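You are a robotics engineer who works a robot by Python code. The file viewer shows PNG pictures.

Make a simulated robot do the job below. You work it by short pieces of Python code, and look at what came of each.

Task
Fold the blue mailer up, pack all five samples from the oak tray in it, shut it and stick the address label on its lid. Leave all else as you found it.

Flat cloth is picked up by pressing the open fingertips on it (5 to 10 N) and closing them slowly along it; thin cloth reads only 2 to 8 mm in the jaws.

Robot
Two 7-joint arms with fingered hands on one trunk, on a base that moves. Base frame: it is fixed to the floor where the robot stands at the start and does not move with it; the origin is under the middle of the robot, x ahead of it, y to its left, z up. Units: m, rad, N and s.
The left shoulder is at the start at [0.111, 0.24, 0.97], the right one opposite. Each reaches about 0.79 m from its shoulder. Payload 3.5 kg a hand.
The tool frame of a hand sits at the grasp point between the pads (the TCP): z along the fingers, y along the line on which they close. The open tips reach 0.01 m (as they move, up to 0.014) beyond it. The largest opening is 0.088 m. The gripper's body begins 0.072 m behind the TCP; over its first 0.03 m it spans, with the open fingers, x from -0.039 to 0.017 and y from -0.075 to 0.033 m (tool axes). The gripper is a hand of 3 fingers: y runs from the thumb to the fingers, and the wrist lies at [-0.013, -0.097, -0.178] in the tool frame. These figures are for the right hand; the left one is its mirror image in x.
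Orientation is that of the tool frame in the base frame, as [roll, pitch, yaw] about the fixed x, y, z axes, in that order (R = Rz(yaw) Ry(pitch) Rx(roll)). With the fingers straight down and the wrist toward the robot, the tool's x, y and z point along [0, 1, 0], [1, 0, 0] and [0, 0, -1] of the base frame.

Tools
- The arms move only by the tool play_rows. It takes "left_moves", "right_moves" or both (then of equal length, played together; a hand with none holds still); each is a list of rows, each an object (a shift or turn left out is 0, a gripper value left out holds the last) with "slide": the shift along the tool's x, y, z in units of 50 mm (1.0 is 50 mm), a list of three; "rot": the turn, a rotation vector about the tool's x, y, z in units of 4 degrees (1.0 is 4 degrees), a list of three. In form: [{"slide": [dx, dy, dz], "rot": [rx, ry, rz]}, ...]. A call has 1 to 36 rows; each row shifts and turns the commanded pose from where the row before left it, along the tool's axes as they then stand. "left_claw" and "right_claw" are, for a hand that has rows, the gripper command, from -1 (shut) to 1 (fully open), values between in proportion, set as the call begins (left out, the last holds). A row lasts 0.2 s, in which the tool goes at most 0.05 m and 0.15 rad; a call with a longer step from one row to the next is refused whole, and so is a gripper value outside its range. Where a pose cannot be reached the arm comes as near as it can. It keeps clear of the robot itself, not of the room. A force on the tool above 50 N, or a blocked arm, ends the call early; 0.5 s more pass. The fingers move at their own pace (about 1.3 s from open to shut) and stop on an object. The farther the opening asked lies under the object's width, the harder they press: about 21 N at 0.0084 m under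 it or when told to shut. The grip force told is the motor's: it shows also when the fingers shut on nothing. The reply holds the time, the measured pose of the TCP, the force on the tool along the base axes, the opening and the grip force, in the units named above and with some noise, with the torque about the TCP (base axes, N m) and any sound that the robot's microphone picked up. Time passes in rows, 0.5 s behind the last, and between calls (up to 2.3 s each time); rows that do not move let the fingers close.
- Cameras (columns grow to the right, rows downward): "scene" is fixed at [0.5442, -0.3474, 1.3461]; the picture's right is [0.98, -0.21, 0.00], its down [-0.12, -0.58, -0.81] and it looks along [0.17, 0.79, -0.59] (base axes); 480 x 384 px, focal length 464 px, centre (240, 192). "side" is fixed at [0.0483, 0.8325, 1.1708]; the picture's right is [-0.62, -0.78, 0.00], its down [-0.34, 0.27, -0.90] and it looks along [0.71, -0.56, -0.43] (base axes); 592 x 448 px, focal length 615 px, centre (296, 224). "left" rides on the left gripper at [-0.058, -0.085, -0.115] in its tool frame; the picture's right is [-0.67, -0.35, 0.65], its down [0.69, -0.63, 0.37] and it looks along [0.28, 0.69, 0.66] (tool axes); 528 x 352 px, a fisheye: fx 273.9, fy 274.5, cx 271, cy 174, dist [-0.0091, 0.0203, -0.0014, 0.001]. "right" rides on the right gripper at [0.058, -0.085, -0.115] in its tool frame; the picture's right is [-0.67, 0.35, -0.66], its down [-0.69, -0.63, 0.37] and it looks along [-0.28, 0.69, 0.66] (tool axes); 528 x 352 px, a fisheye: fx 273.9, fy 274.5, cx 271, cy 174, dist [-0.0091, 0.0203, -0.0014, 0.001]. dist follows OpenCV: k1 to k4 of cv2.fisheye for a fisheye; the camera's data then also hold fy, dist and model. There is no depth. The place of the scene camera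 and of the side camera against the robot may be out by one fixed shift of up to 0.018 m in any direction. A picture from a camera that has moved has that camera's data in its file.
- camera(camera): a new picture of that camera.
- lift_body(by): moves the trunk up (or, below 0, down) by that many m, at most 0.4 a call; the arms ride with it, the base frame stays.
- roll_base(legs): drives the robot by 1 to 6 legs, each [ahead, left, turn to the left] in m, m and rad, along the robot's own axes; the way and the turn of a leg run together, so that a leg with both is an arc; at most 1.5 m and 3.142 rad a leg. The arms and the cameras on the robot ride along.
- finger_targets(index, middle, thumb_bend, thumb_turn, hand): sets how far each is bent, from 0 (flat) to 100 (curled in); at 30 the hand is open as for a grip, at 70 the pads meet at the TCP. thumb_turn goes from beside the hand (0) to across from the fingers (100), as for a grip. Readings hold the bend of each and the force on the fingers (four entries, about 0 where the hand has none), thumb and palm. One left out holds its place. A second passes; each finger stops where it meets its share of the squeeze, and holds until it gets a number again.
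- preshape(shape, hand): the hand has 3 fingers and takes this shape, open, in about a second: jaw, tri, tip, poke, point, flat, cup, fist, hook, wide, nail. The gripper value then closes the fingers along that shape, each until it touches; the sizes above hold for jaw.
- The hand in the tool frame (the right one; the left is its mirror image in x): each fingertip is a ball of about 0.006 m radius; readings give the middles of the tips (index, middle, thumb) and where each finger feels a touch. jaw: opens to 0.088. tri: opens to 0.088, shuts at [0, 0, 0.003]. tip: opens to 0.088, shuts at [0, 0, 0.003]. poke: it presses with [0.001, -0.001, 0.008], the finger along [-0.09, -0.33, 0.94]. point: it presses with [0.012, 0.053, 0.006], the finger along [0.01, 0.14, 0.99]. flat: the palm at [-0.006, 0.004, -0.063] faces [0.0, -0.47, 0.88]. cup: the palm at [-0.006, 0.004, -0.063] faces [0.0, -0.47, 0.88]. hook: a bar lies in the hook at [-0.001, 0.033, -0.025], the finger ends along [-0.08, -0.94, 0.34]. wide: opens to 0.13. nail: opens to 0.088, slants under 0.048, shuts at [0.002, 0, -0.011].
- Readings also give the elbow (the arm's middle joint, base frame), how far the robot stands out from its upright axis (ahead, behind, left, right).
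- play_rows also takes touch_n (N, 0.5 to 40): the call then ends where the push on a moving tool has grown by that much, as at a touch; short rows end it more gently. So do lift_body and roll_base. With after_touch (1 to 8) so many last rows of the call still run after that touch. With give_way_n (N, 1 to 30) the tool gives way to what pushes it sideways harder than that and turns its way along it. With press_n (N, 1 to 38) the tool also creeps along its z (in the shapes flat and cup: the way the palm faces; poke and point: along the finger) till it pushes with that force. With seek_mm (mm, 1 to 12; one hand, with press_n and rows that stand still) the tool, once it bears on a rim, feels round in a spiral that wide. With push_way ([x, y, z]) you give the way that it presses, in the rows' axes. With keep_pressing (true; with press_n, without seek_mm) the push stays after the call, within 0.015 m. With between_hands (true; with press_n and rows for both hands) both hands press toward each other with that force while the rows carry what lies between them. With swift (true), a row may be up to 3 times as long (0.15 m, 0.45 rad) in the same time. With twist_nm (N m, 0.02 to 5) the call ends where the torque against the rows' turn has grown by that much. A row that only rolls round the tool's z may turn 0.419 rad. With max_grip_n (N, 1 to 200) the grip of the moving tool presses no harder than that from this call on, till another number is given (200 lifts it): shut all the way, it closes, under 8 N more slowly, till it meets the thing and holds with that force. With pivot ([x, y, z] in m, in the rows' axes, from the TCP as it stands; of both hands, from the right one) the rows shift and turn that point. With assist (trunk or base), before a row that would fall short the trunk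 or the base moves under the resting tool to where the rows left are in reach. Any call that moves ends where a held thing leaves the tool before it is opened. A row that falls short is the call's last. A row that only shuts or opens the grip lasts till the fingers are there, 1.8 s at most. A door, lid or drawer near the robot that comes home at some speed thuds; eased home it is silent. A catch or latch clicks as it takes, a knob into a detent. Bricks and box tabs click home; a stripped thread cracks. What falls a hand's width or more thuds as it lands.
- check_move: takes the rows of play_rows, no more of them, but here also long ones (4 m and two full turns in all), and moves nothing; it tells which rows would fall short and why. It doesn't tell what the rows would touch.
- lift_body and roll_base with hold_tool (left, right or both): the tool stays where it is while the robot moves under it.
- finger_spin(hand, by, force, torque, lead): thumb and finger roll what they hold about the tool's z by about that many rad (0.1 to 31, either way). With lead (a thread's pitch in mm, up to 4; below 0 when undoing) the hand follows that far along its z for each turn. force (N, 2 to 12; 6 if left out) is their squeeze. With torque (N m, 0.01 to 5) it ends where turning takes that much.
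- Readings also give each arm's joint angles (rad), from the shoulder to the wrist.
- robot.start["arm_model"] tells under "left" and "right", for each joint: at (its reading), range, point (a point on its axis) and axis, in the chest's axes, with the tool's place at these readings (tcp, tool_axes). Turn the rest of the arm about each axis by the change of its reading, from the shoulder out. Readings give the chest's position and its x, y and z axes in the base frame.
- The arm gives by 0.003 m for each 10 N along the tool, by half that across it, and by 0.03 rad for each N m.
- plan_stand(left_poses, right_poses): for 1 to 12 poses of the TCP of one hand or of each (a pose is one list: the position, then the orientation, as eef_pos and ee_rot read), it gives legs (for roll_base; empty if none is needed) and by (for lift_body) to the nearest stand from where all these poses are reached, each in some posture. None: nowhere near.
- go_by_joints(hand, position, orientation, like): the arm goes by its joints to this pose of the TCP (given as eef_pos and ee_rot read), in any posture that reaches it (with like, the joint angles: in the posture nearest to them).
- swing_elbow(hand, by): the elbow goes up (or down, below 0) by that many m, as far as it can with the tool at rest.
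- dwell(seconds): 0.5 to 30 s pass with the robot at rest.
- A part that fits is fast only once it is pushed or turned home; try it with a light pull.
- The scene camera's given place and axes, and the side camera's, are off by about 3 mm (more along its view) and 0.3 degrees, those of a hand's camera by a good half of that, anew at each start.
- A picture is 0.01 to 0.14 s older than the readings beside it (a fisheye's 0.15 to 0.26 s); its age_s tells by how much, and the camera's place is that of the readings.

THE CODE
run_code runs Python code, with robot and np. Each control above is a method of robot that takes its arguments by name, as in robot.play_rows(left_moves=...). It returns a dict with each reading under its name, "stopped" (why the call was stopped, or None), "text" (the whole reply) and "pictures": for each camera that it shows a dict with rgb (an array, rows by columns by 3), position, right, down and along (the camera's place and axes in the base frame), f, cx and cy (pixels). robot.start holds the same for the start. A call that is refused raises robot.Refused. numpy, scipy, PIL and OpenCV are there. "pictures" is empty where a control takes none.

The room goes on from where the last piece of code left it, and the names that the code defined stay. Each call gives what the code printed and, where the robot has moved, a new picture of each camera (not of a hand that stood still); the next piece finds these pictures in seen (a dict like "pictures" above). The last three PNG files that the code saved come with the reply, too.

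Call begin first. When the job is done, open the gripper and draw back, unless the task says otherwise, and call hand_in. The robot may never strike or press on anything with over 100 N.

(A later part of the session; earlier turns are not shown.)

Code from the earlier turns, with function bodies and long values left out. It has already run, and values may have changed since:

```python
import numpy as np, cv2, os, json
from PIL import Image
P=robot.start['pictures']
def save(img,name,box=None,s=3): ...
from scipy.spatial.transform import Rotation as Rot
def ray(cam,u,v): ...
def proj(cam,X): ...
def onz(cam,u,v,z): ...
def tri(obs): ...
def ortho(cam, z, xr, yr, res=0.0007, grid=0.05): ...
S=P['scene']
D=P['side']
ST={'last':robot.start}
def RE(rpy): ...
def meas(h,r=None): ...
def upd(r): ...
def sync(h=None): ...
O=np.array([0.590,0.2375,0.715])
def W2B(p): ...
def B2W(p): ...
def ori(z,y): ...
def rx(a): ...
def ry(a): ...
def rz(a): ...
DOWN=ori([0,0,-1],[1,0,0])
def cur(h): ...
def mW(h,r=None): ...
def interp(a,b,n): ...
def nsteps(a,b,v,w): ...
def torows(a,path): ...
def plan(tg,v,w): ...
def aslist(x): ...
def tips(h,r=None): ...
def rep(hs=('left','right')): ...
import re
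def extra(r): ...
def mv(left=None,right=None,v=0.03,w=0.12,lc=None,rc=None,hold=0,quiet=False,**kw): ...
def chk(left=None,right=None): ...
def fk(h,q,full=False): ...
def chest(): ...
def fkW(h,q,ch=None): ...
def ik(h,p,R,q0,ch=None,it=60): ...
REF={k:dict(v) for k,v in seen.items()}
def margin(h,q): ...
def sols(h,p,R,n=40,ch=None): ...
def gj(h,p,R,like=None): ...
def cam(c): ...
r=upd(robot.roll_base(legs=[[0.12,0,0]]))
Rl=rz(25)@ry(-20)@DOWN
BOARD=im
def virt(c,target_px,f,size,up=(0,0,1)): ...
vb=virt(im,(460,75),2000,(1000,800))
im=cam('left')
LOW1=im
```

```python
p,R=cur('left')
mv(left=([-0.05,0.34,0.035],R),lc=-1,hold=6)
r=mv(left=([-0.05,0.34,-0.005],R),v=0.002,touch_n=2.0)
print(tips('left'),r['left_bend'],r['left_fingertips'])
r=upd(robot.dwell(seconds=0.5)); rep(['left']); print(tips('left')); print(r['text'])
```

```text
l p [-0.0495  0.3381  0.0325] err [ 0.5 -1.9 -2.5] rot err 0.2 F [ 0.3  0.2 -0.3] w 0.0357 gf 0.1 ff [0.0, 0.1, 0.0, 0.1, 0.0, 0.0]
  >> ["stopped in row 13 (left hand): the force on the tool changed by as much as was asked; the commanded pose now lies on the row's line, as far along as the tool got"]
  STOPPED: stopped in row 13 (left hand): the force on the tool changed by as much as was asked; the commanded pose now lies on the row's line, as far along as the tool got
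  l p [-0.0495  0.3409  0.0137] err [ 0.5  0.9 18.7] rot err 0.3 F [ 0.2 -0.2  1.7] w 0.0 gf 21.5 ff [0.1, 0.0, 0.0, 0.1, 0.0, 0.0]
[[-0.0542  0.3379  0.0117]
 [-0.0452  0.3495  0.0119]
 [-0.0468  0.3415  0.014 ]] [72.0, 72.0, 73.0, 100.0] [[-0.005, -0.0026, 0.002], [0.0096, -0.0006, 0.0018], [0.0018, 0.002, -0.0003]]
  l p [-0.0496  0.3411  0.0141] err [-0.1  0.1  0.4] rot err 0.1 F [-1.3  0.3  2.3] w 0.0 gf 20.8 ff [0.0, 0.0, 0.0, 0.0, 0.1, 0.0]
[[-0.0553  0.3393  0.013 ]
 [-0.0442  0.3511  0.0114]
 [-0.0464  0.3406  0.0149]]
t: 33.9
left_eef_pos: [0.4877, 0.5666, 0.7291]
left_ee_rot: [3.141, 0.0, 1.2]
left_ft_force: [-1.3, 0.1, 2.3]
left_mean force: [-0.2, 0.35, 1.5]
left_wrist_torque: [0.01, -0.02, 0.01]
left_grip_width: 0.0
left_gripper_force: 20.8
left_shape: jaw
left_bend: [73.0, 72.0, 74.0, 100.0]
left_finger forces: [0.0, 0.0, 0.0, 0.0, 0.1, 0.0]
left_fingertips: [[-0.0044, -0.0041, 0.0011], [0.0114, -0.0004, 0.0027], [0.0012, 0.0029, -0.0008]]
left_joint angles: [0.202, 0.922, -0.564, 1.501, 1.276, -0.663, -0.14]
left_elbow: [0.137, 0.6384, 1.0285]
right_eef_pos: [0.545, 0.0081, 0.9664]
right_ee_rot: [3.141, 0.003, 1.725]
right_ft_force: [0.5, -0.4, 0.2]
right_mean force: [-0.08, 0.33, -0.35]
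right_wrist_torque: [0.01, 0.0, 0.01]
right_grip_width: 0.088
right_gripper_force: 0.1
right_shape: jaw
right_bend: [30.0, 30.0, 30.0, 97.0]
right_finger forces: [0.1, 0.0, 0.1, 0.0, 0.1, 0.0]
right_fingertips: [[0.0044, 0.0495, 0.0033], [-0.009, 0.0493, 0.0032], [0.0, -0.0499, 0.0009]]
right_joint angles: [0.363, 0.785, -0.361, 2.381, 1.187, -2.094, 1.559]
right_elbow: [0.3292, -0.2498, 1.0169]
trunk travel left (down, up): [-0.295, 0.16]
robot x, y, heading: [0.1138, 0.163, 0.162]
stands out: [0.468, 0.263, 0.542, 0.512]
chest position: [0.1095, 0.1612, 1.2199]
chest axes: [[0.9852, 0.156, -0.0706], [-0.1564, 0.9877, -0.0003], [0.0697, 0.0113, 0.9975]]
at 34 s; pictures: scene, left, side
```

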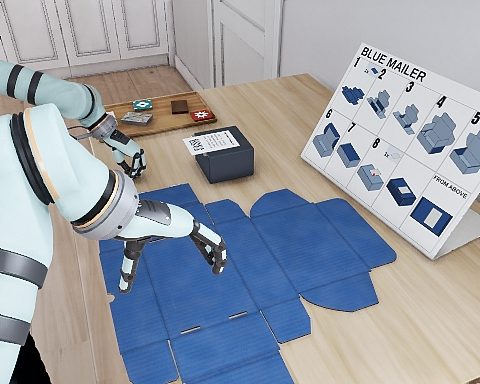

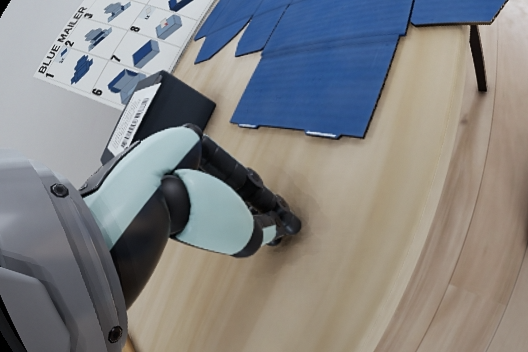

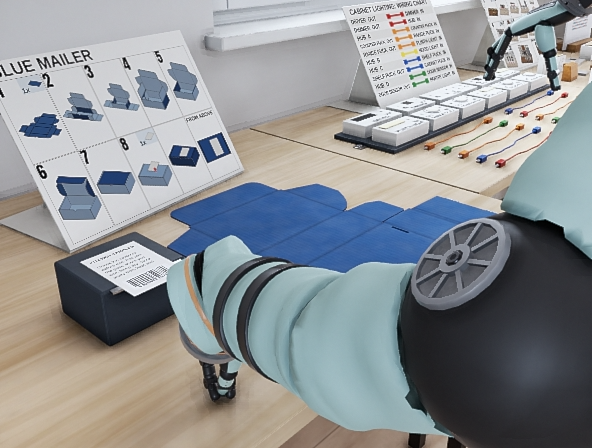

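```python
O[2]=0.720
p,R=cur('left')
mv(left=(p+[0,0,0.05],R),lc=1,quiet=True)
CAL=[]
def snap(cs=('left','right')):
    robot_r=upd(robot.dwell(seconds=0.5))
    out={}
    for c in cs:
        r=robot.camera(camera=c); im=r['pictures'][c]; im['name']=c; out[c]=im
    return out
for (u,v,w,yaw,pit) in [(-0.1,0.3,0.15,-30,0),(-0.05,0.2,0.2,0,25),(0.08,0.2,0.15,-10,20),(-0.15,0.2,0.1,0,0)]:
    mv(left=([u,v,w],rz(yaw)@ry(pit)@DOWN),right=([u,-v,w],rz(-yaw)@ry(pit)@DOWN),quiet=True)
    s=snap(); CAL+=[s['left'],s['right']]
for c in('scene','side'):
    im=REF[c]; im['name']=c; CAL.append(im)
def orthoW(cam,w,ur,vr,res=0.0005,grid=0.02):
    us=np.arange(ur[1],ur[0],-res); vs=np.arange(vr[1],vr[0],-res)
    V,U=np.meshgrid(vs,us); X=W2B(np.stack([U,V,np.full_like(U,w)],-1))
    uv=proj(cam,X).astype(np.float32)
    im=cv2.remap(cam['rgb'],uv[...,0]-0.5,uv[...,1]-0.5,cv2.INTER_CUBIC)
    if grid:
        ov=im.copy()
        gu=np.arange(np.ceil(ur[0]/grid)*grid,ur[1],grid); gv=np.arange(np.ceil(vr[0]/grid)*grid,vr[1],grid)
        for x in gu:
            r=int(round((ur[1]-x)/res)); cv2.line(ov,(0,r),(im.shape[1],r),(255,255,0),1)
        for y in gv:
            c=int(round((vr[1]-y)/res)); cv2.line(ov,(c,0),(c,im.shape[0]),(255,255,0),1)
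        im=cv2.addWeighted(ov,0.25,im,0.75,0)
        for x in gu:
            r=int(round((ur[1]-x)/res)); cv2.putText(im,'%.2f'%x,(2,r-2),0,0.4,(255,0,0),1)
        for y in gv:
            c=int(round((vr[1]-y)/res)); cv2.putText(im,'%d'%round(y*100),(c+2,12),0,0.4,(255,0,0),1)
    return im
Image.fromarray(orthoW(CAL[2],0.003,(-0.2,0.42),(-0.32,0.32))).save('a.png')
Image.fromarray(orthoW(CAL[4],0.003,(-0.2,0.42),(-0.32,0.32))).save('b.png')
Image.fromarray(np.vstack([np.hstack([CAL[i]['rgb'],CAL[i+1]['rgb']]) for i in(0,2,4,6)])).save('c.png')
```

```text
at 43 s; pictures: scene, right, left, side, a.png, b.png, c.png
```

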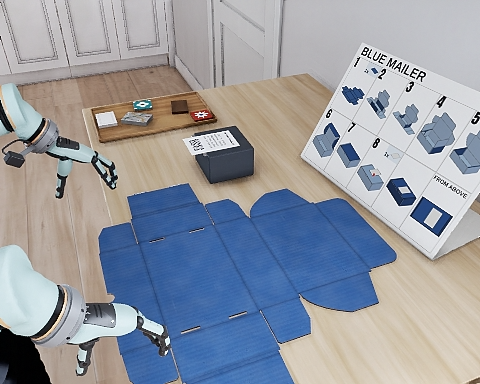

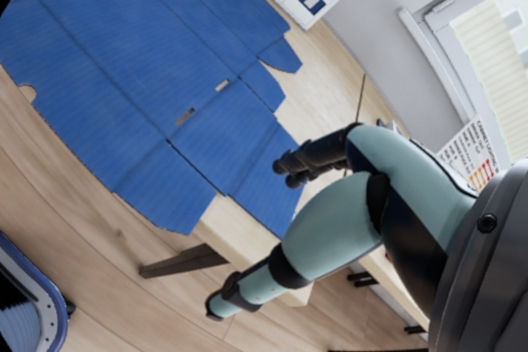

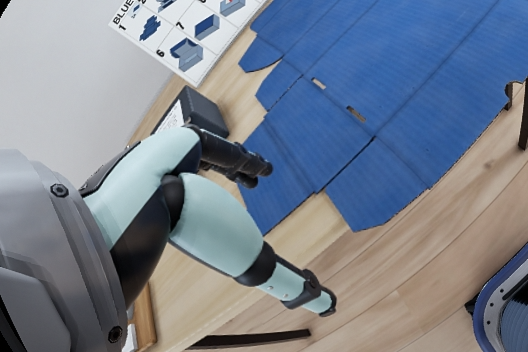

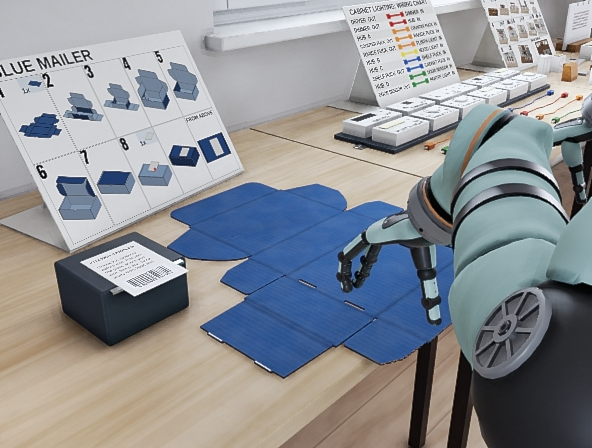

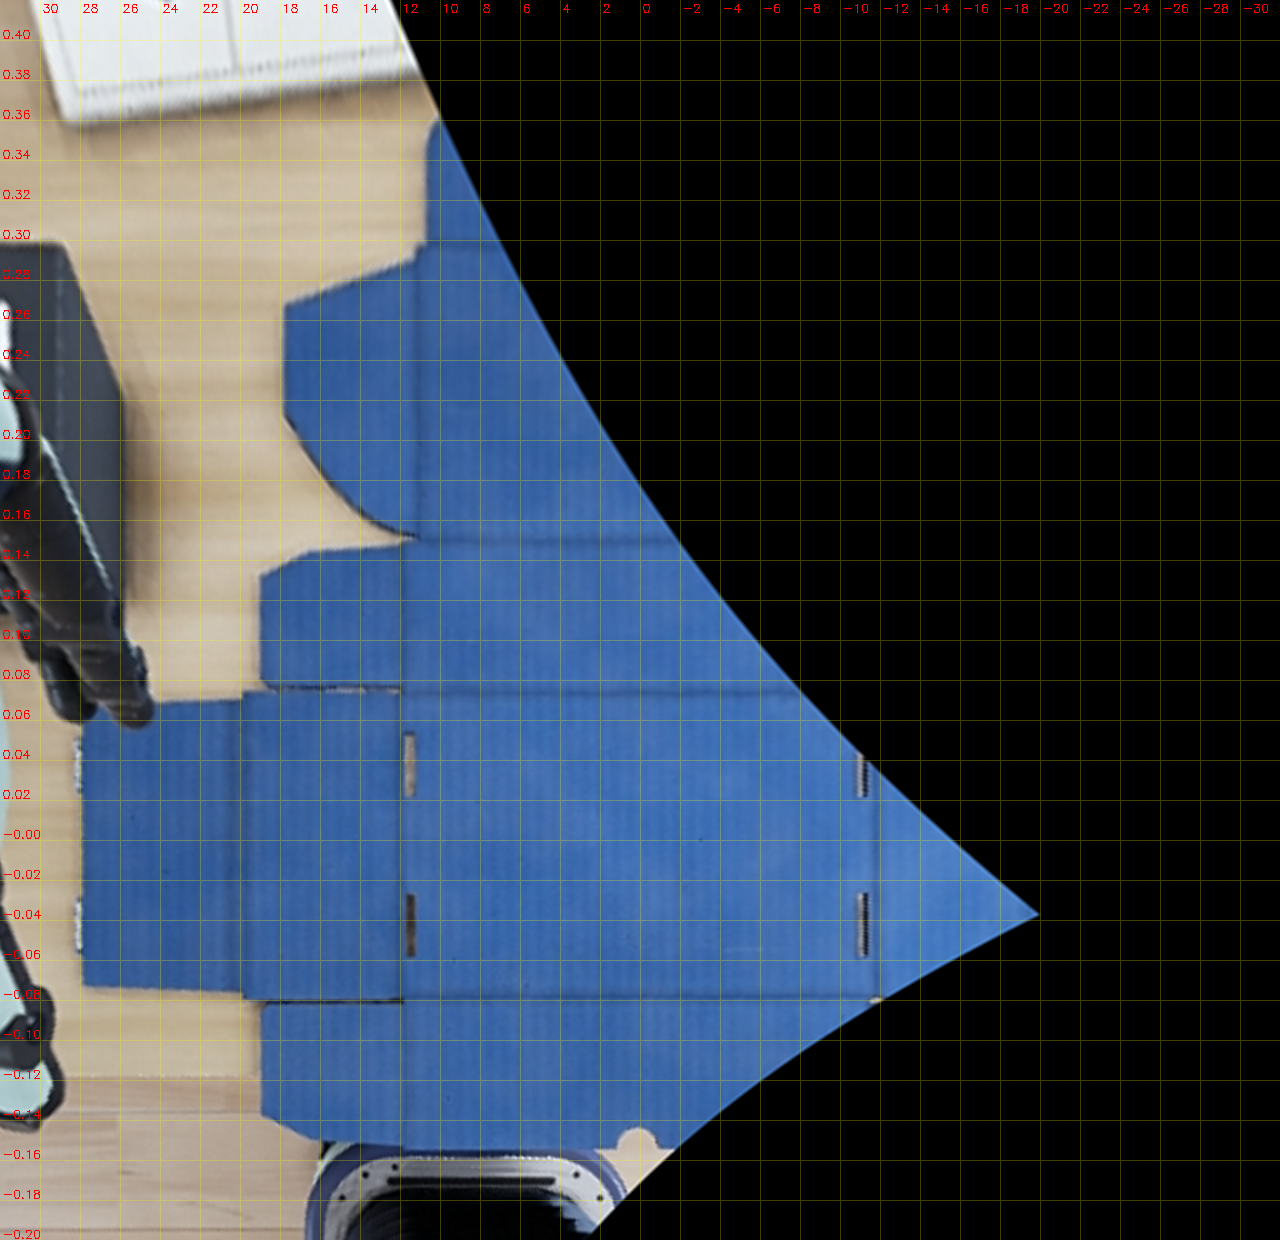

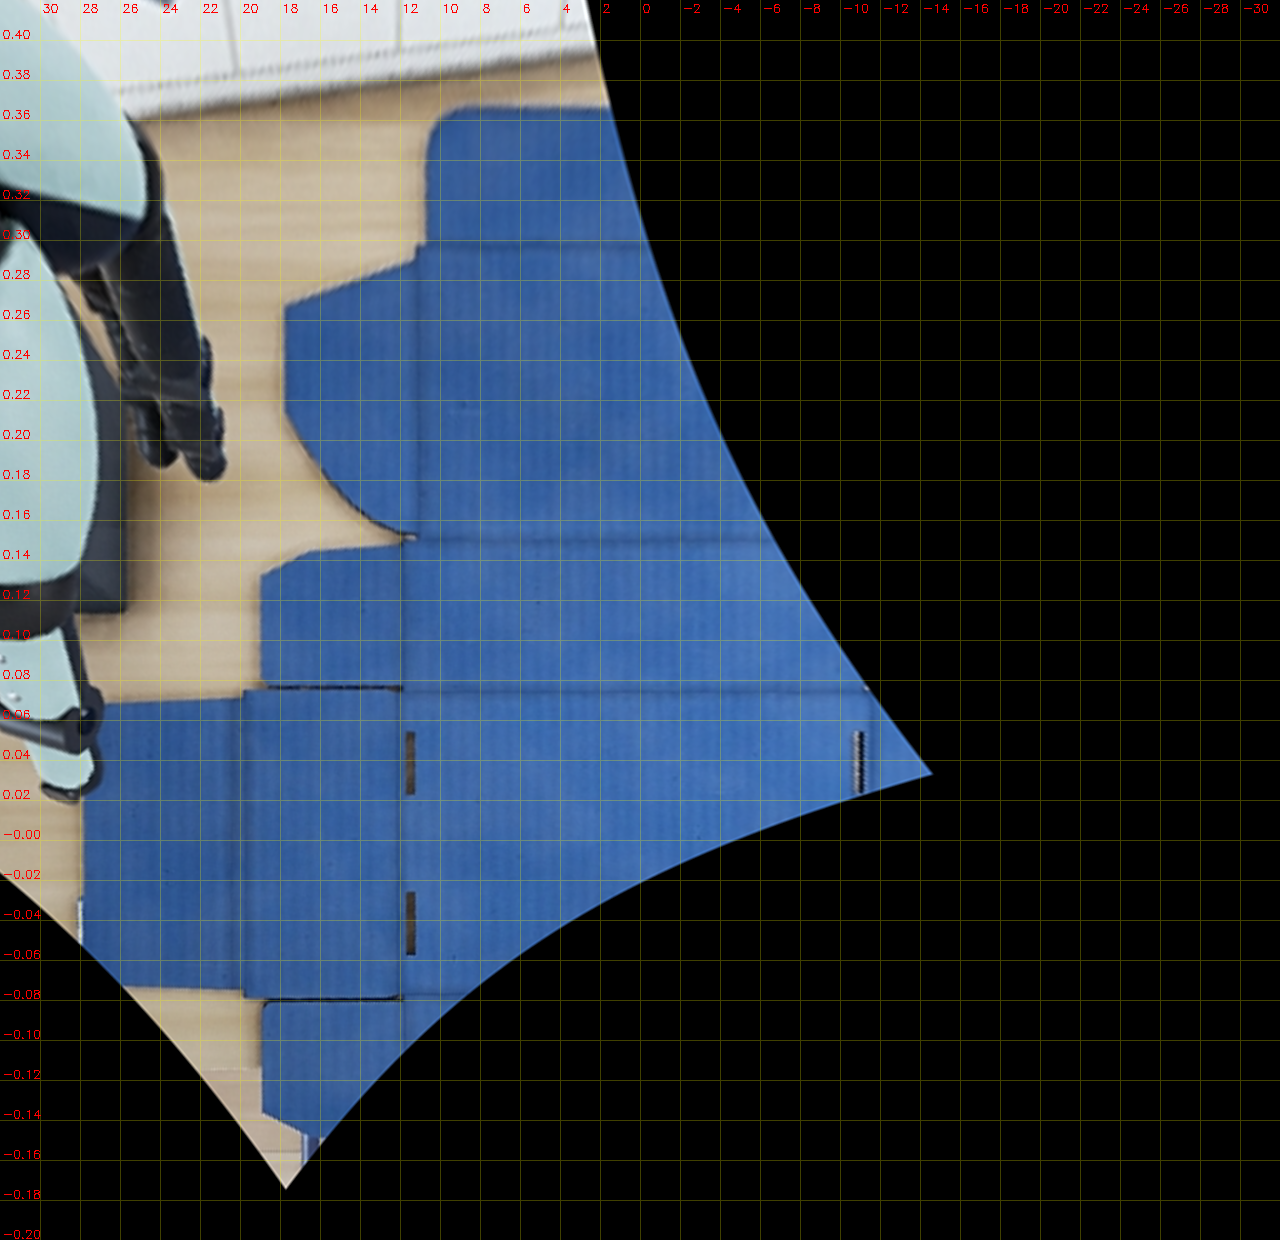

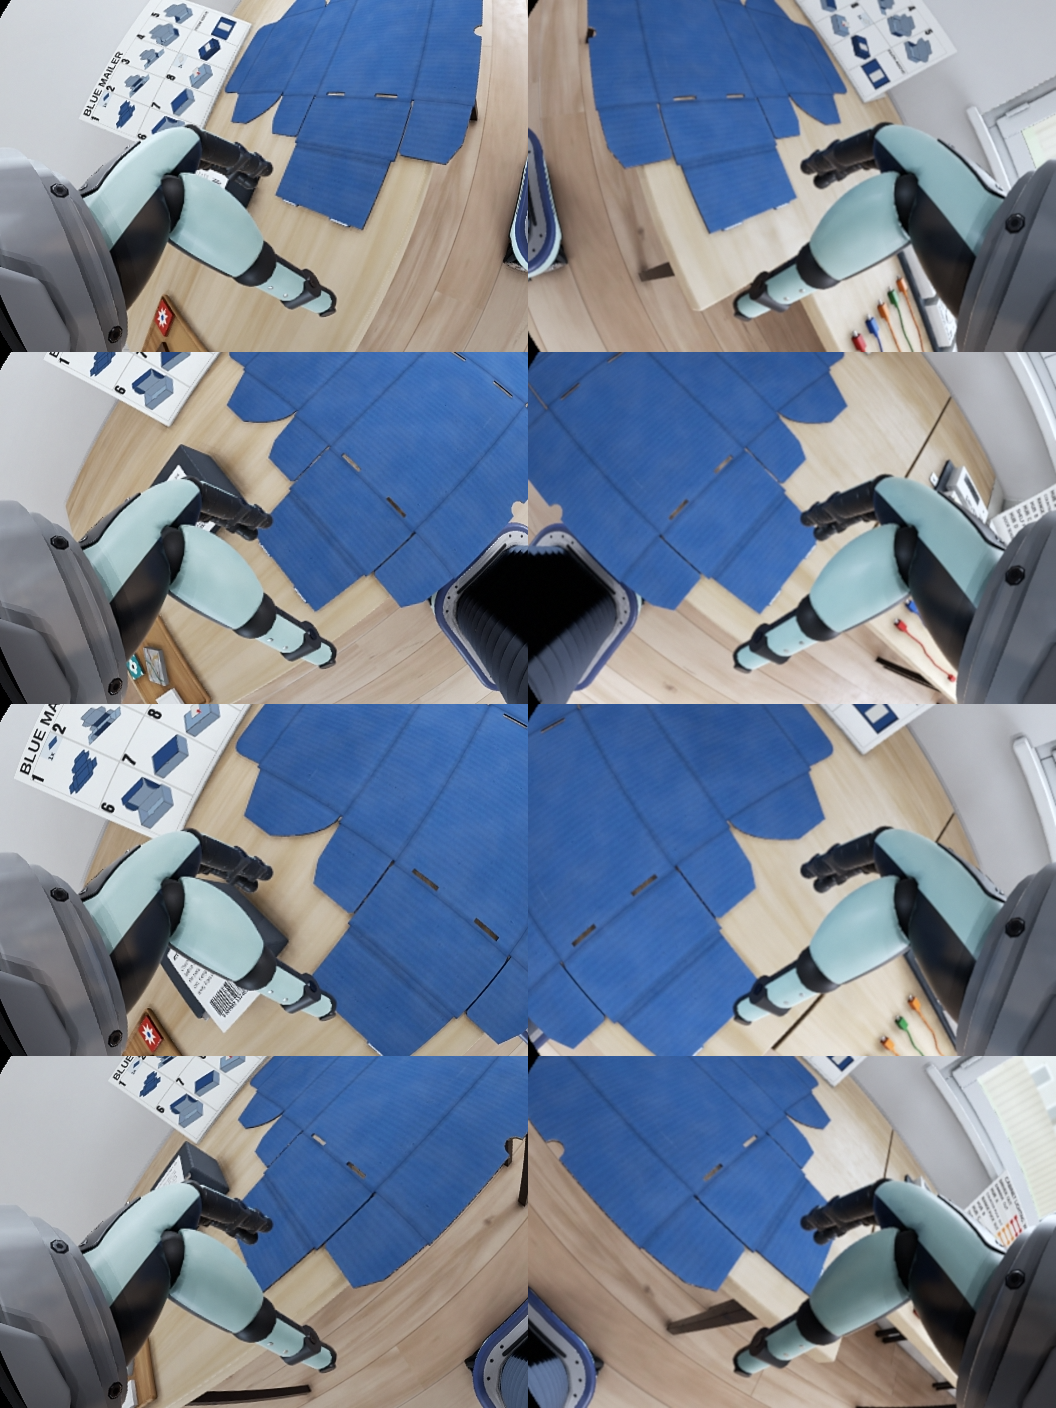

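```python
from scipy.optimize import least_squares
from scipy.ndimage import map_coordinates, gaussian_filter
A0=0.0765;B0=0.119;HH=0.0755;EB=0.117;LID1=0.2995;LB=0.110;S1=0.197;S2=0.204;S3=0.277
PAN={}
def addp(n,par,hp,hd,poly): PAN[n]=dict(par=par,hp=np.array([*hp,0.]),hd=np.array([*hd,0.]),poly=np.array([[a,b,0.] for a,b in poly]))
addp('base',None,(0,0),(1,0),[(-A0,-B0),(A0,-B0),(A0,B0),(-A0,B0)])
A1=A0+HH
notch=[(-A1+0.0105*np.sin(t),0.0105*np.cos(t)) for t in np.linspace(0,np.pi,7)]
addp('front','base',(-A0,0),(0,1),[(-A0,-EB),(-A0,EB),(-A1,EB)]+notch+[(-A1,-EB)])
addp('back','base',(A0,0),(0,-1),[(A0,-EB),(A1,-EB),(A1,EB),(A0,EB)])
addp('lid','back',(A1,0),(0,-1),[(A1,-LB),(LID1,-LB),(LID1,LB),(A1,LB)])
cr=[(0.369-0.016+0.016*np.sin(t),0.105-0.016+0.016*np.cos(t)) for t in np.linspace(0,np.pi/2,5)]
addp('tuck','lid',(LID1,0),(0,-1),[(LID1,0.105)]+cr+[(a,-b) for a,b in cr[::-1]]+[(LID1,-0.105)])
for s,k in((1,'L'),(-1,'R')):
    ear=[(0.079,EB),(0.150,EB),(0.1465,0.164),(0.1345,0.188),(0.082,0.188),(0.079,0.185)]
    addp('fe'+k,'front',(0,s*EB),(s,0),[(-a,s*b) for a,b in ear])
    addp('be'+k,'back',(0,s*EB),(s,0),[(a,s*b) for a,b in ear])
    addp('wing'+k,'lid',(0,s*LB),(s,0),[(a,s*b) for a,b in [(0.154,LB),(0.292,LB),(0.2695,0.176),(0.2155,0.176),(0.192,0.160),(0.174,0.144),(0.162,0.129),(0.156,0.118)]])
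    addp('out'+k,'base',(0,s*B0),(s,0),[(-0.077,s*B0),(0.077,s*B0),(0.077,s*S1),(-0.077,s*S1)])
    addp('sp'+k,'out'+k,(0,s*S1),(s,0),[(-0.073,s*S1),(0.073,s*S1),(0.073,s*S2),(-0.073,s*S2)])
    addp('in'+k,'sp'+k,(0,s*S2),(s,0),[(a,s*b) for a,b in [(-0.073,S2),(0.073,S2),(0.0705,S3),(0.054,S3),(0.053,S3+.004),(0.027,S3+.004),(0.026,S3),(-0.026,S3),(-0.027,S3+.004),(-0.053,S3+.004),(-0.054,S3),(-0.0705,S3)]])
HN=[n for n in PAN if n!='base']
BX=dict(u=-0.002,v=0.002,w=0.002,yaw=0.,rollb=0.,pitchb=0.,**{n:0. for n in HN})
def frames(b):
    T={}
    for n,p in PAN.items():
        if p['par'] is None: T[n]=(rz(b['yaw'])@ry(b['pitchb'])@rx(b['rollb']),np.array([b['u'],b['v'],b['w']]))
        else:
            R,t=T[p['par']];Ri=Rot.from_rotvec(p['hd']*np.radians(b[n])).as_matrix()
            T[n]=(R@Ri,R@(p['hp']-Ri@p['hp'])+t)
    return T
def pp(n,a,b_,c=0,b=None):
    R,t=frames(b or BX)[n]; return R@np.array([a,b_,c])+t
CC={c:np.zeros(6) for c in('scene','side','left','right')}
def cor(im,name=None,x=None):
    name=name or im['name']; x=CC[name] if x is None else x
    A=np.stack([im['right'],im['down'],im['along']],1); A2=A@Rot.from_rotvec(x[3:]).as_matrix()
    o=dict(im); o.update(position=im['position']+A@x[:3],right=A2[:,0],down=A2[:,1],along=A2[:,2],name=name); return o
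def dens(poly,step=0.004):
    out=[];tg=[]
    for i in range(len(poly)):
        a,b=poly[i],poly[(i+1)%len(poly)];n=max(1,int(np.linalg.norm(b-a)/step))
        for k in range(n): out.append(a+(b-a)*(k+.5)/n);tg.append((b-a)/np.linalg.norm(b-a))
    return np.array(out),np.array(tg)
for n,p in PAN.items():
    p['pts'],p['tg']=dens(p['poly'])
    c=p['poly'][:,:2].astype(np.float32)
for n,p in PAN.items():
    nr=np.stack([p['tg'][:,1],-p['tg'][:,0],0*p['tg'][:,0]],1);c=p['poly'][:,:2].astype(np.float32)
    for i in range(len(nr)):
        if cv2.pointPolygonTest(c,tuple(map(float,(p['pts'][i]+nr[i]*0.0005)[:2])),False)>0: nr[i]*=-1
    p['nr']=nr
    p['free']=np.array([not any(cv2.pointPolygonTest(q['poly'][:,:2].astype(np.float32),tuple(map(float,(p['pts'][i]+nr[i]*0.0008)[:2])),False)>=0 for m,q in PAN.items() if m!=n) for i in range(len(nr))])
    p['free2']=np.array([not any(cv2.pointPolygonTest(q['poly'][:,:2].astype(np.float32),tuple(map(float,(p['pts'][i]+nr[i]*0.008)[:2])),False)>=0 for m,q in PAN.items() if m!=n) for i in range(len(nr))])
def blueness(rgb):
    f=rgb.astype(float); return (f[...,2]-f[...,0])/(f.sum(-1)+30)
def overlay(c,b=None,s=2.5,box=None,names=None):
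    T=frames(b or BX); im=np.array(Image.fromarray(c['rgb']).resize((int(c['rgb'].shape[1]*s),int(c['rgb'].shape[0]*s)),Image.LANCZOS))
    for n,p in PAN.items():
        if names is not None and n not in names: continue
        R,t=T[n];uv=proj(c,W2B(p['pts']@R.T+t))*s
        for x,y in uv:
            if abs(x)<5000 and abs(y)<5000: cv2.circle(im,(int(x),int(y)),1,(255,60,0),-1)
    if box: im=im[int(box[1]*s):int(box[3]*s),int(box[0]*s):int(box[2]*s)]
    return im
def match(c,b,rad=5,key='free2',names=None):
    if 'bl' not in c: c['bl']=c['rgb'][...,2].astype(float)-c['rgb'][...,0].astype(float); c['bn']=blueness(c['rgb'])
    T=frames(b);H,Wd=c['rgb'].shape[:2];out=[]
    ss=np.arange(-rad-2,rad+2.01,0.25)
    for n,p in PAN.items():
        if names is not None and n not in names: continue
        R,t=T[n];m=p[key]
        if not m.any(): continue
        X=p['pts'][m];uv=proj(c,W2B(X@R.T+t));tv=proj(c,W2B((X+p['tg'][m]*1e-3)@R.T+t))-uv;nv=proj(c,W2B((X+p['nr'][m]*1e-3)@R.T+t))-uv
        for i in range(len(X)):
            if not(8<uv[i,0]<Wd-8 and 8<uv[i,1]<H-8): continue
            nn=np.array([tv[i,1],-tv[i,0]]);nn/=np.linalg.norm(nn)
            if nn@nv[i]<0: nn=-nn
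            q=uv[i]+ss[:,None]*nn-0.5
            pr=map_coordinates(c['bl'],[q[:,1],q[:,0]],order=1);bn=map_coordinates(c['bn'],[q[:,1],q[:,0]],order=1)
            if bn[:6].min()<0.15 or bn[-6:].max()>0.02: continue
            th=0.6*pr[:6].mean()+0.4*pr[-6:].mean();j=np.argmax(pr<th)
            if j==0: continue
            s_=ss[j-1]+0.25*(pr[j-1]-th)/(pr[j-1]-pr[j])
            out.append((n,X[i],uv[i]+s_*nn,nn))
    return out
views=CAL+[dict(LOW1,name='left'),dict(BOARD,name='left'),dict(P['left'],name='left'),dict(P['right'],name='right')]
CC['scene'][:3]=np.stack([S['right'],S['down'],S['along']])@np.array([0.003,-0.004,-0.012]);CC['side'][:3]=np.stack([D['right'],D['down'],D['along']])@np.array([0.003,-0.004,-0.012])
keys=['u','v','yaw']+[n for n in HN if not n.startswith('sp')]
def calib(rad):
    M=[match(cor(v),BX,rad) for v in views]
    G=[{n:(np.array([m[1] for m in mm if m[0]==n]),np.array([m[2] for m in mm if m[0]==n]),np.array([m[3] for m in mm if m[0]==n])) for n in set(m[0] for m in mm)} for mm in M]
    cn=list(CC)
    def f(x):
        b=dict(BX);b.update(zip(keys,x));T=frames(b);res=[]
        cx={c:x[len(keys)+6*i:len(keys)+6*i+6] for i,c in enumerate(cn)}
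        for v,g in zip(views,G):
            c=cor(v,x=cx[v['name']])
            for n,(X,uv,nn) in g.items():
                R,t=T[n];res.append(((proj(c,W2B(X@R.T+t))-uv)*nn).sum(1))
        res.append(x[3:len(keys)]/1.0)
        for c in cn: res.append(cx[c]/(np.array([.002]*3+[.004]*3) if c in('left','right') else np.array([.012]*3+[.006]*3))*2)
        return np.concatenate(res)
    x0=np.r_[[BX[k] for k in keys],np.concatenate([CC[c] for c in cn])]
    s=least_squares(f,x0,loss='soft_l1',f_scale=0.7,x_scale='jac')
    BX.update(zip(keys,s.x))
    for i,c in enumerate(cn): CC[c]=s.x[len(keys)+6*i:len(keys)+6*i+6]
    print([len(m) for m in M],'median res',np.median(np.abs(s.fun)))
for rad in(6,4,3): calib(rad)
print({k:round(float(v),4) for k,v in BX.items()});print(CC)
Image.fromarray(overlay(cor(views[0]))).save('a.png');Image.fromarray(overlay(cor(views[8]),s=3,box=(80,170,420,384))).save('b.png');Image.fromarray(overlay(cor(views[9]),s=3,box=(150,170,550,390))).save('c.png')
```

```text
[299, 246, 187, 149, 180, 146, 193, 170, 419, 462, 165, 95, 477, 390] median res 0.3784649649043633
[305, 301, 186, 187, 180, 179, 200, 205, 425, 473, 180, 57, 486, 404] median res 0.3488236853707763
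[307, 309, 188, 190, 179, 174, 202, 209, 429, 475, 181, 35, 489, 408] median res 0.32999836332545684
{'u': -0.0003, 'v': -0.003, 'w': 0.002, 'yaw': 0.3056, 'rollb': 0.0, 'pitchb': 0.0, 'front': -0.807, 'back': -0.2916, 'lid': 0.2585, 'tuck': -0.245, 'feL': -1.4798, 'beL': -1.3195, 'wingL': -0.7399, 'outL': -1.1004, 'spL': 0.0, 'inL': 0.8608, 'feR': 0.4275, 'beR': -0.0898, 'wingR': 0.3931, 'outR': -0.7557, 'spR': 0.0, 'inR': 1.689}
{'scene': array([ 0.0073,  0.0146,  0.0032,  0.0003, -0.0038,  0.0009]), 'side': array([ 0.0064,  0.0099,  0.0182,  0.0022,  0.0028, -0.0042]), 'left': array([ 0.0007, -0.0043, -0.0002, -0.0022,  0.0046, -0.0058]), 'right': array([-0.0002, -0.0027,  0.0048, -0.001 , -0.0017,  0.0005])}
at 43 s; pictures: a.png, b.png, c.png
```

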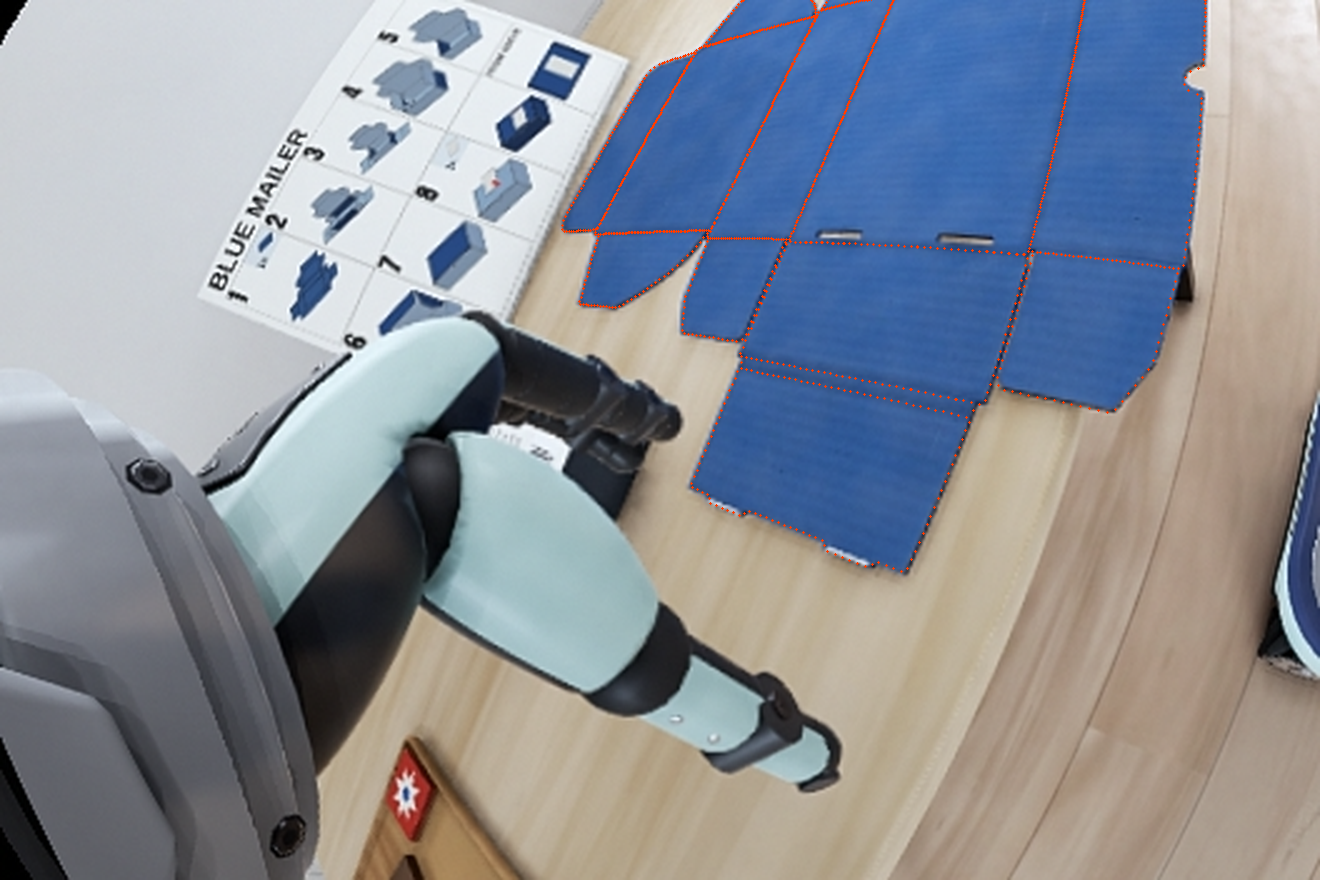

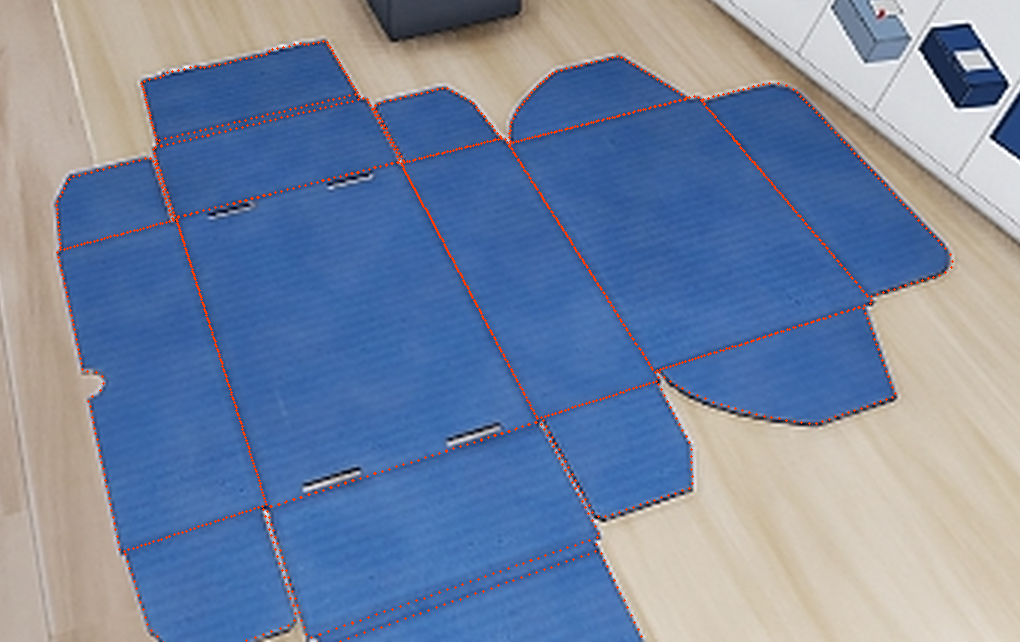

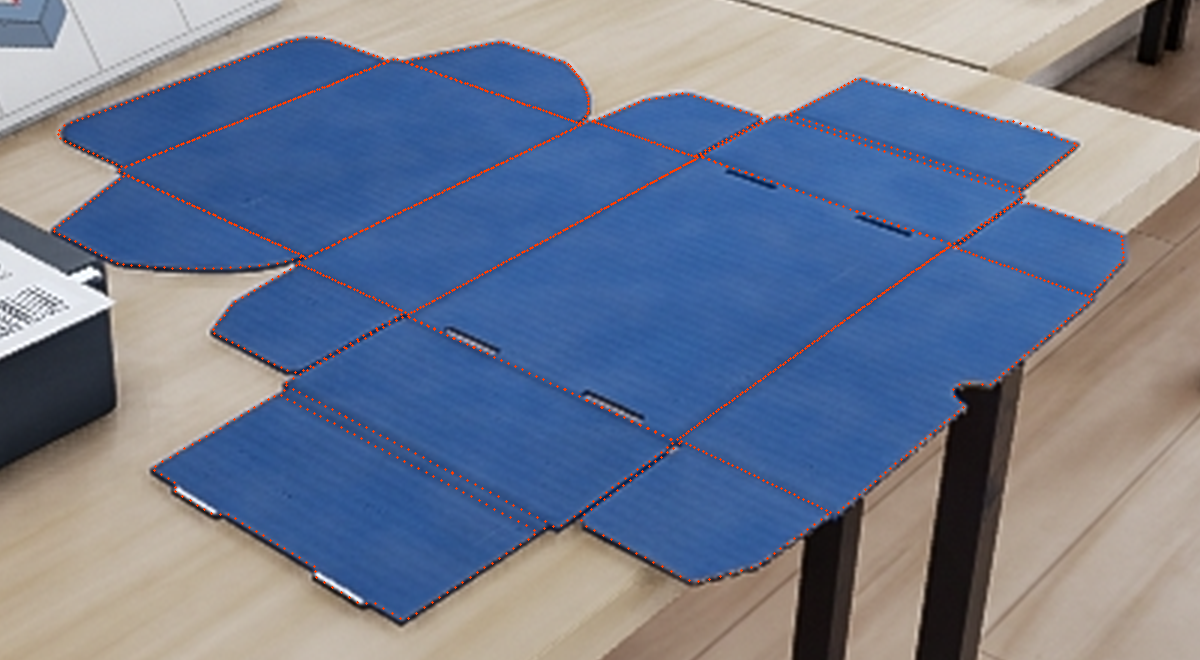

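```python
def cam(c):
    im=robot.camera(camera=c)['pictures'][c]; return cor(im,c)
def planeview(c,o,e1,e2,r1,r2,res=0.0005,grid=0.02):
    # e1 to the right, e2 down (W frame)
    A,Bv=np.meshgrid(np.arange(r1[0],r1[1],res),np.arange(r2[0],r2[1],res))
    X=W2B(np.array(o)+A[...,None]*np.array(e1)+Bv[...,None]*np.array(e2))
    uv=proj(c,X).astype(np.float32); im=cv2.remap(c['rgb'],uv[...,0]-0.5,uv[...,1]-0.5,cv2.INTER_CUBIC)
    if grid:
        ov=im.copy();g1=np.arange(np.ceil(r1[0]/grid)*grid,r1[1],grid);g2=np.arange(np.ceil(r2[0]/grid)*grid,r2[1],grid)
        for x in g1: k=int(round((x-r1[0])/res));cv2.line(ov,(k,0),(k,im.shape[0]),(255,0,0) if abs(x)<1e-6 else (255,255,0),1)
        for x in g2: k=int(round((x-r2[0])/res));cv2.line(ov,(0,k),(im.shape[1],k),(255,0,0) if abs(x)<1e-6 else (255,255,0),1)
        im=cv2.addWeighted(ov,0.35,im,0.65,0)
        for x in g1: cv2.putText(im,'%d'%round(x*100),(int(round((x-r1[0])/res))+2,12),0,0.4,(255,0,0),1)
        for x in g2: cv2.putText(im,'%d'%round(x*100),(2,int(round((x-r2[0])/res))-2),0,0.4,(255,0,0),1)
    return im
Rh=ori([-0.21,-0.55,-0.80],[0.93,-0.36,0]); ph=np.array([0.02,-0.27,0.32])
chk(right=(ph,Rh))
mv(left=([-0.1,0.3,0.2],DOWN),right=(ph,Rh))
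def shape(h,s):
    r=upd(robot.preshape(shape=s,hand=h)); return r
def fing(h,**k):
    r=upd(robot.finger_targets(hand=h,**k)); return r
def claw(h,c,n=1,**kw):
    a={h+'_moves':[{}]*n,h+'_claw':c}; a.update(kw); r=upd(robot.play_rows(**a)); 
    if extra(r): print(extra(r))
    return r
ims=[]
def handpic(nm):
    r=upd(robot.dwell(seconds=0.5));p,R=mW('right');c=cam('scene')
    im=planeview(c,p,R[:,1],R[:,2],(-0.10,0.11),(-0.14,0.02),0.0005)
    for t in r['right_fingertips']: cv2.circle(im,(int((t[1]+0.10)/0.0005),int((t[2]+0.14)/0.0005)),12,(255,0,255),1)
    cv2.putText(im,nm,(200,30),0,0.7,(255,0,0),2); ims.append(im); print(nm,r['right_bend'],r['right_fingertips'],r['right_grip_width'])
handpic('jaw')
p,R=mW('right');Image.fromarray(planeview(cam('scene'),p,R[:,1],R[:,2],(-0.24,0.11),(-0.28,0.02),0.0005)).save('b.png')
claw('right',-0.9,6);handpic('jaw -0.9')
for s in('point','poke','flat','hook','fist','wide','nail'):
    shape('right',s);handpic(s)
claw('right',-0.3,6);handpic('nail -0.3')
claw('right',-0.9,6);handpic('nail -0.9')
shape('right','tip');claw('right',-0.9,6);handpic('tip -0.9')
Image.fromarray(np.vstack([np.hstack(ims[i:i+3]) for i in range(0,12,3)])).save('a.png')
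```

```text
every row is in reach
right fingertips at the last pose, as now bent (base frame): [[0.7, -0.033, 1.035], [0.699, -0.045, 1.043], [0.603, -0.016, 1.039]]
  l p [-0.099   0.2979  0.1984] err [ 1.  -2.1 -1.6] rot err 0.3 F [-0.2  0.4  0.1] w 0.0871 gf 0.1 ff [0.0, 0.0, 0.0, 0.1, 0.1, 0.0]
  r p [ 0.0226 -0.2685  0.3177] err [ 2.6  1.5 -2.3] rot err 0.4 F [ 0.1  0.3 -0.2] w 0.088 gf 0.1 ff [0.0, 0.1, 0.1, 0.0, 0.0, 0.0]
jaw [30.0, 30.0, 30.0, 97.0] [[0.0044, 0.0495, 0.0033], [-0.009, 0.0493, 0.0032], [0.0, -0.0499, 0.0009]] 0.088
jaw -0.9 [67.0, 67.0, 69.0, 100.0] [[0.0043, 0.0088, 0.0039], [-0.0085, 0.0093, 0.0037], [-0.0005, -0.0088, 0.0032]] 0.0023
point [29.0, 100.0, 98.0, 87.0] [[0.0111, 0.0532, 0.0001], [-0.008, -0.006, -0.0476], [0.0156, 0.026, -0.0222]] 0.0805
poke [70.0, 93.0, 100.0, 100.0] [[0.0024, 0.001, 0.0029], [-0.0069, -0.0021, -0.0388], [0.0053, -0.0023, -0.0339]] 0.0004
flat [1.0, 0.0, 70.0, 0.0] [[0.0095, 0.0789, -0.0177], [-0.009, 0.0895, -0.0155], [0.0337, 0.0471, -0.039]] 0.0004
hook [59.0, 53.0, 77.0, 14.0] [[0.0066, 0.0279, -0.0137], [-0.0093, 0.0305, -0.009], [0.0406, 0.0412, -0.0349]] 0.0401
fist [100.0, 100.0, 85.0, 85.0] [[0.0049, -0.0035, -0.0483], [-0.0078, -0.0066, -0.0487], [0.0161, 0.0149, -0.0152]] 0.0807
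wide [13.0, 15.0, 0.0, 100.0] [[0.0059, 0.07, -0.0126], [-0.0087, 0.0713, -0.0112], [0.0003, -0.0714, -0.0128]] 0.1295
nail [30.0, 93.0, 14.0, 100.0] [[0.0005, 0.0488, 0.0024], [-0.0085, -0.0037, -0.039], [0.0004, -0.0499, 0.001]] 0.0858
nail -0.3 [66.0, 93.0, 46.0, 100.0] [[0.0004, 0.0213, -0.0112], [-0.0085, -0.0037, -0.039], [0.0012, -0.0225, -0.0107]] 0.0309
nail -0.9 [74.0, 93.0, 50.0, 100.0] [[0.0033, 0.0082, -0.0115], [-0.008, -0.0034, -0.0401], [0.0019, -0.0079, -0.0131]] 0.004
tip -0.9 [66.0, 93.0, 68.0, 100.0] [[0.0008, 0.0082, 0.0036], [-0.0079, -0.003, -0.0394], [0.0002, -0.0087, 0.0027]] 0.0031
at 73 s; pictures: scene, right, left, side, b.png, a.png
```

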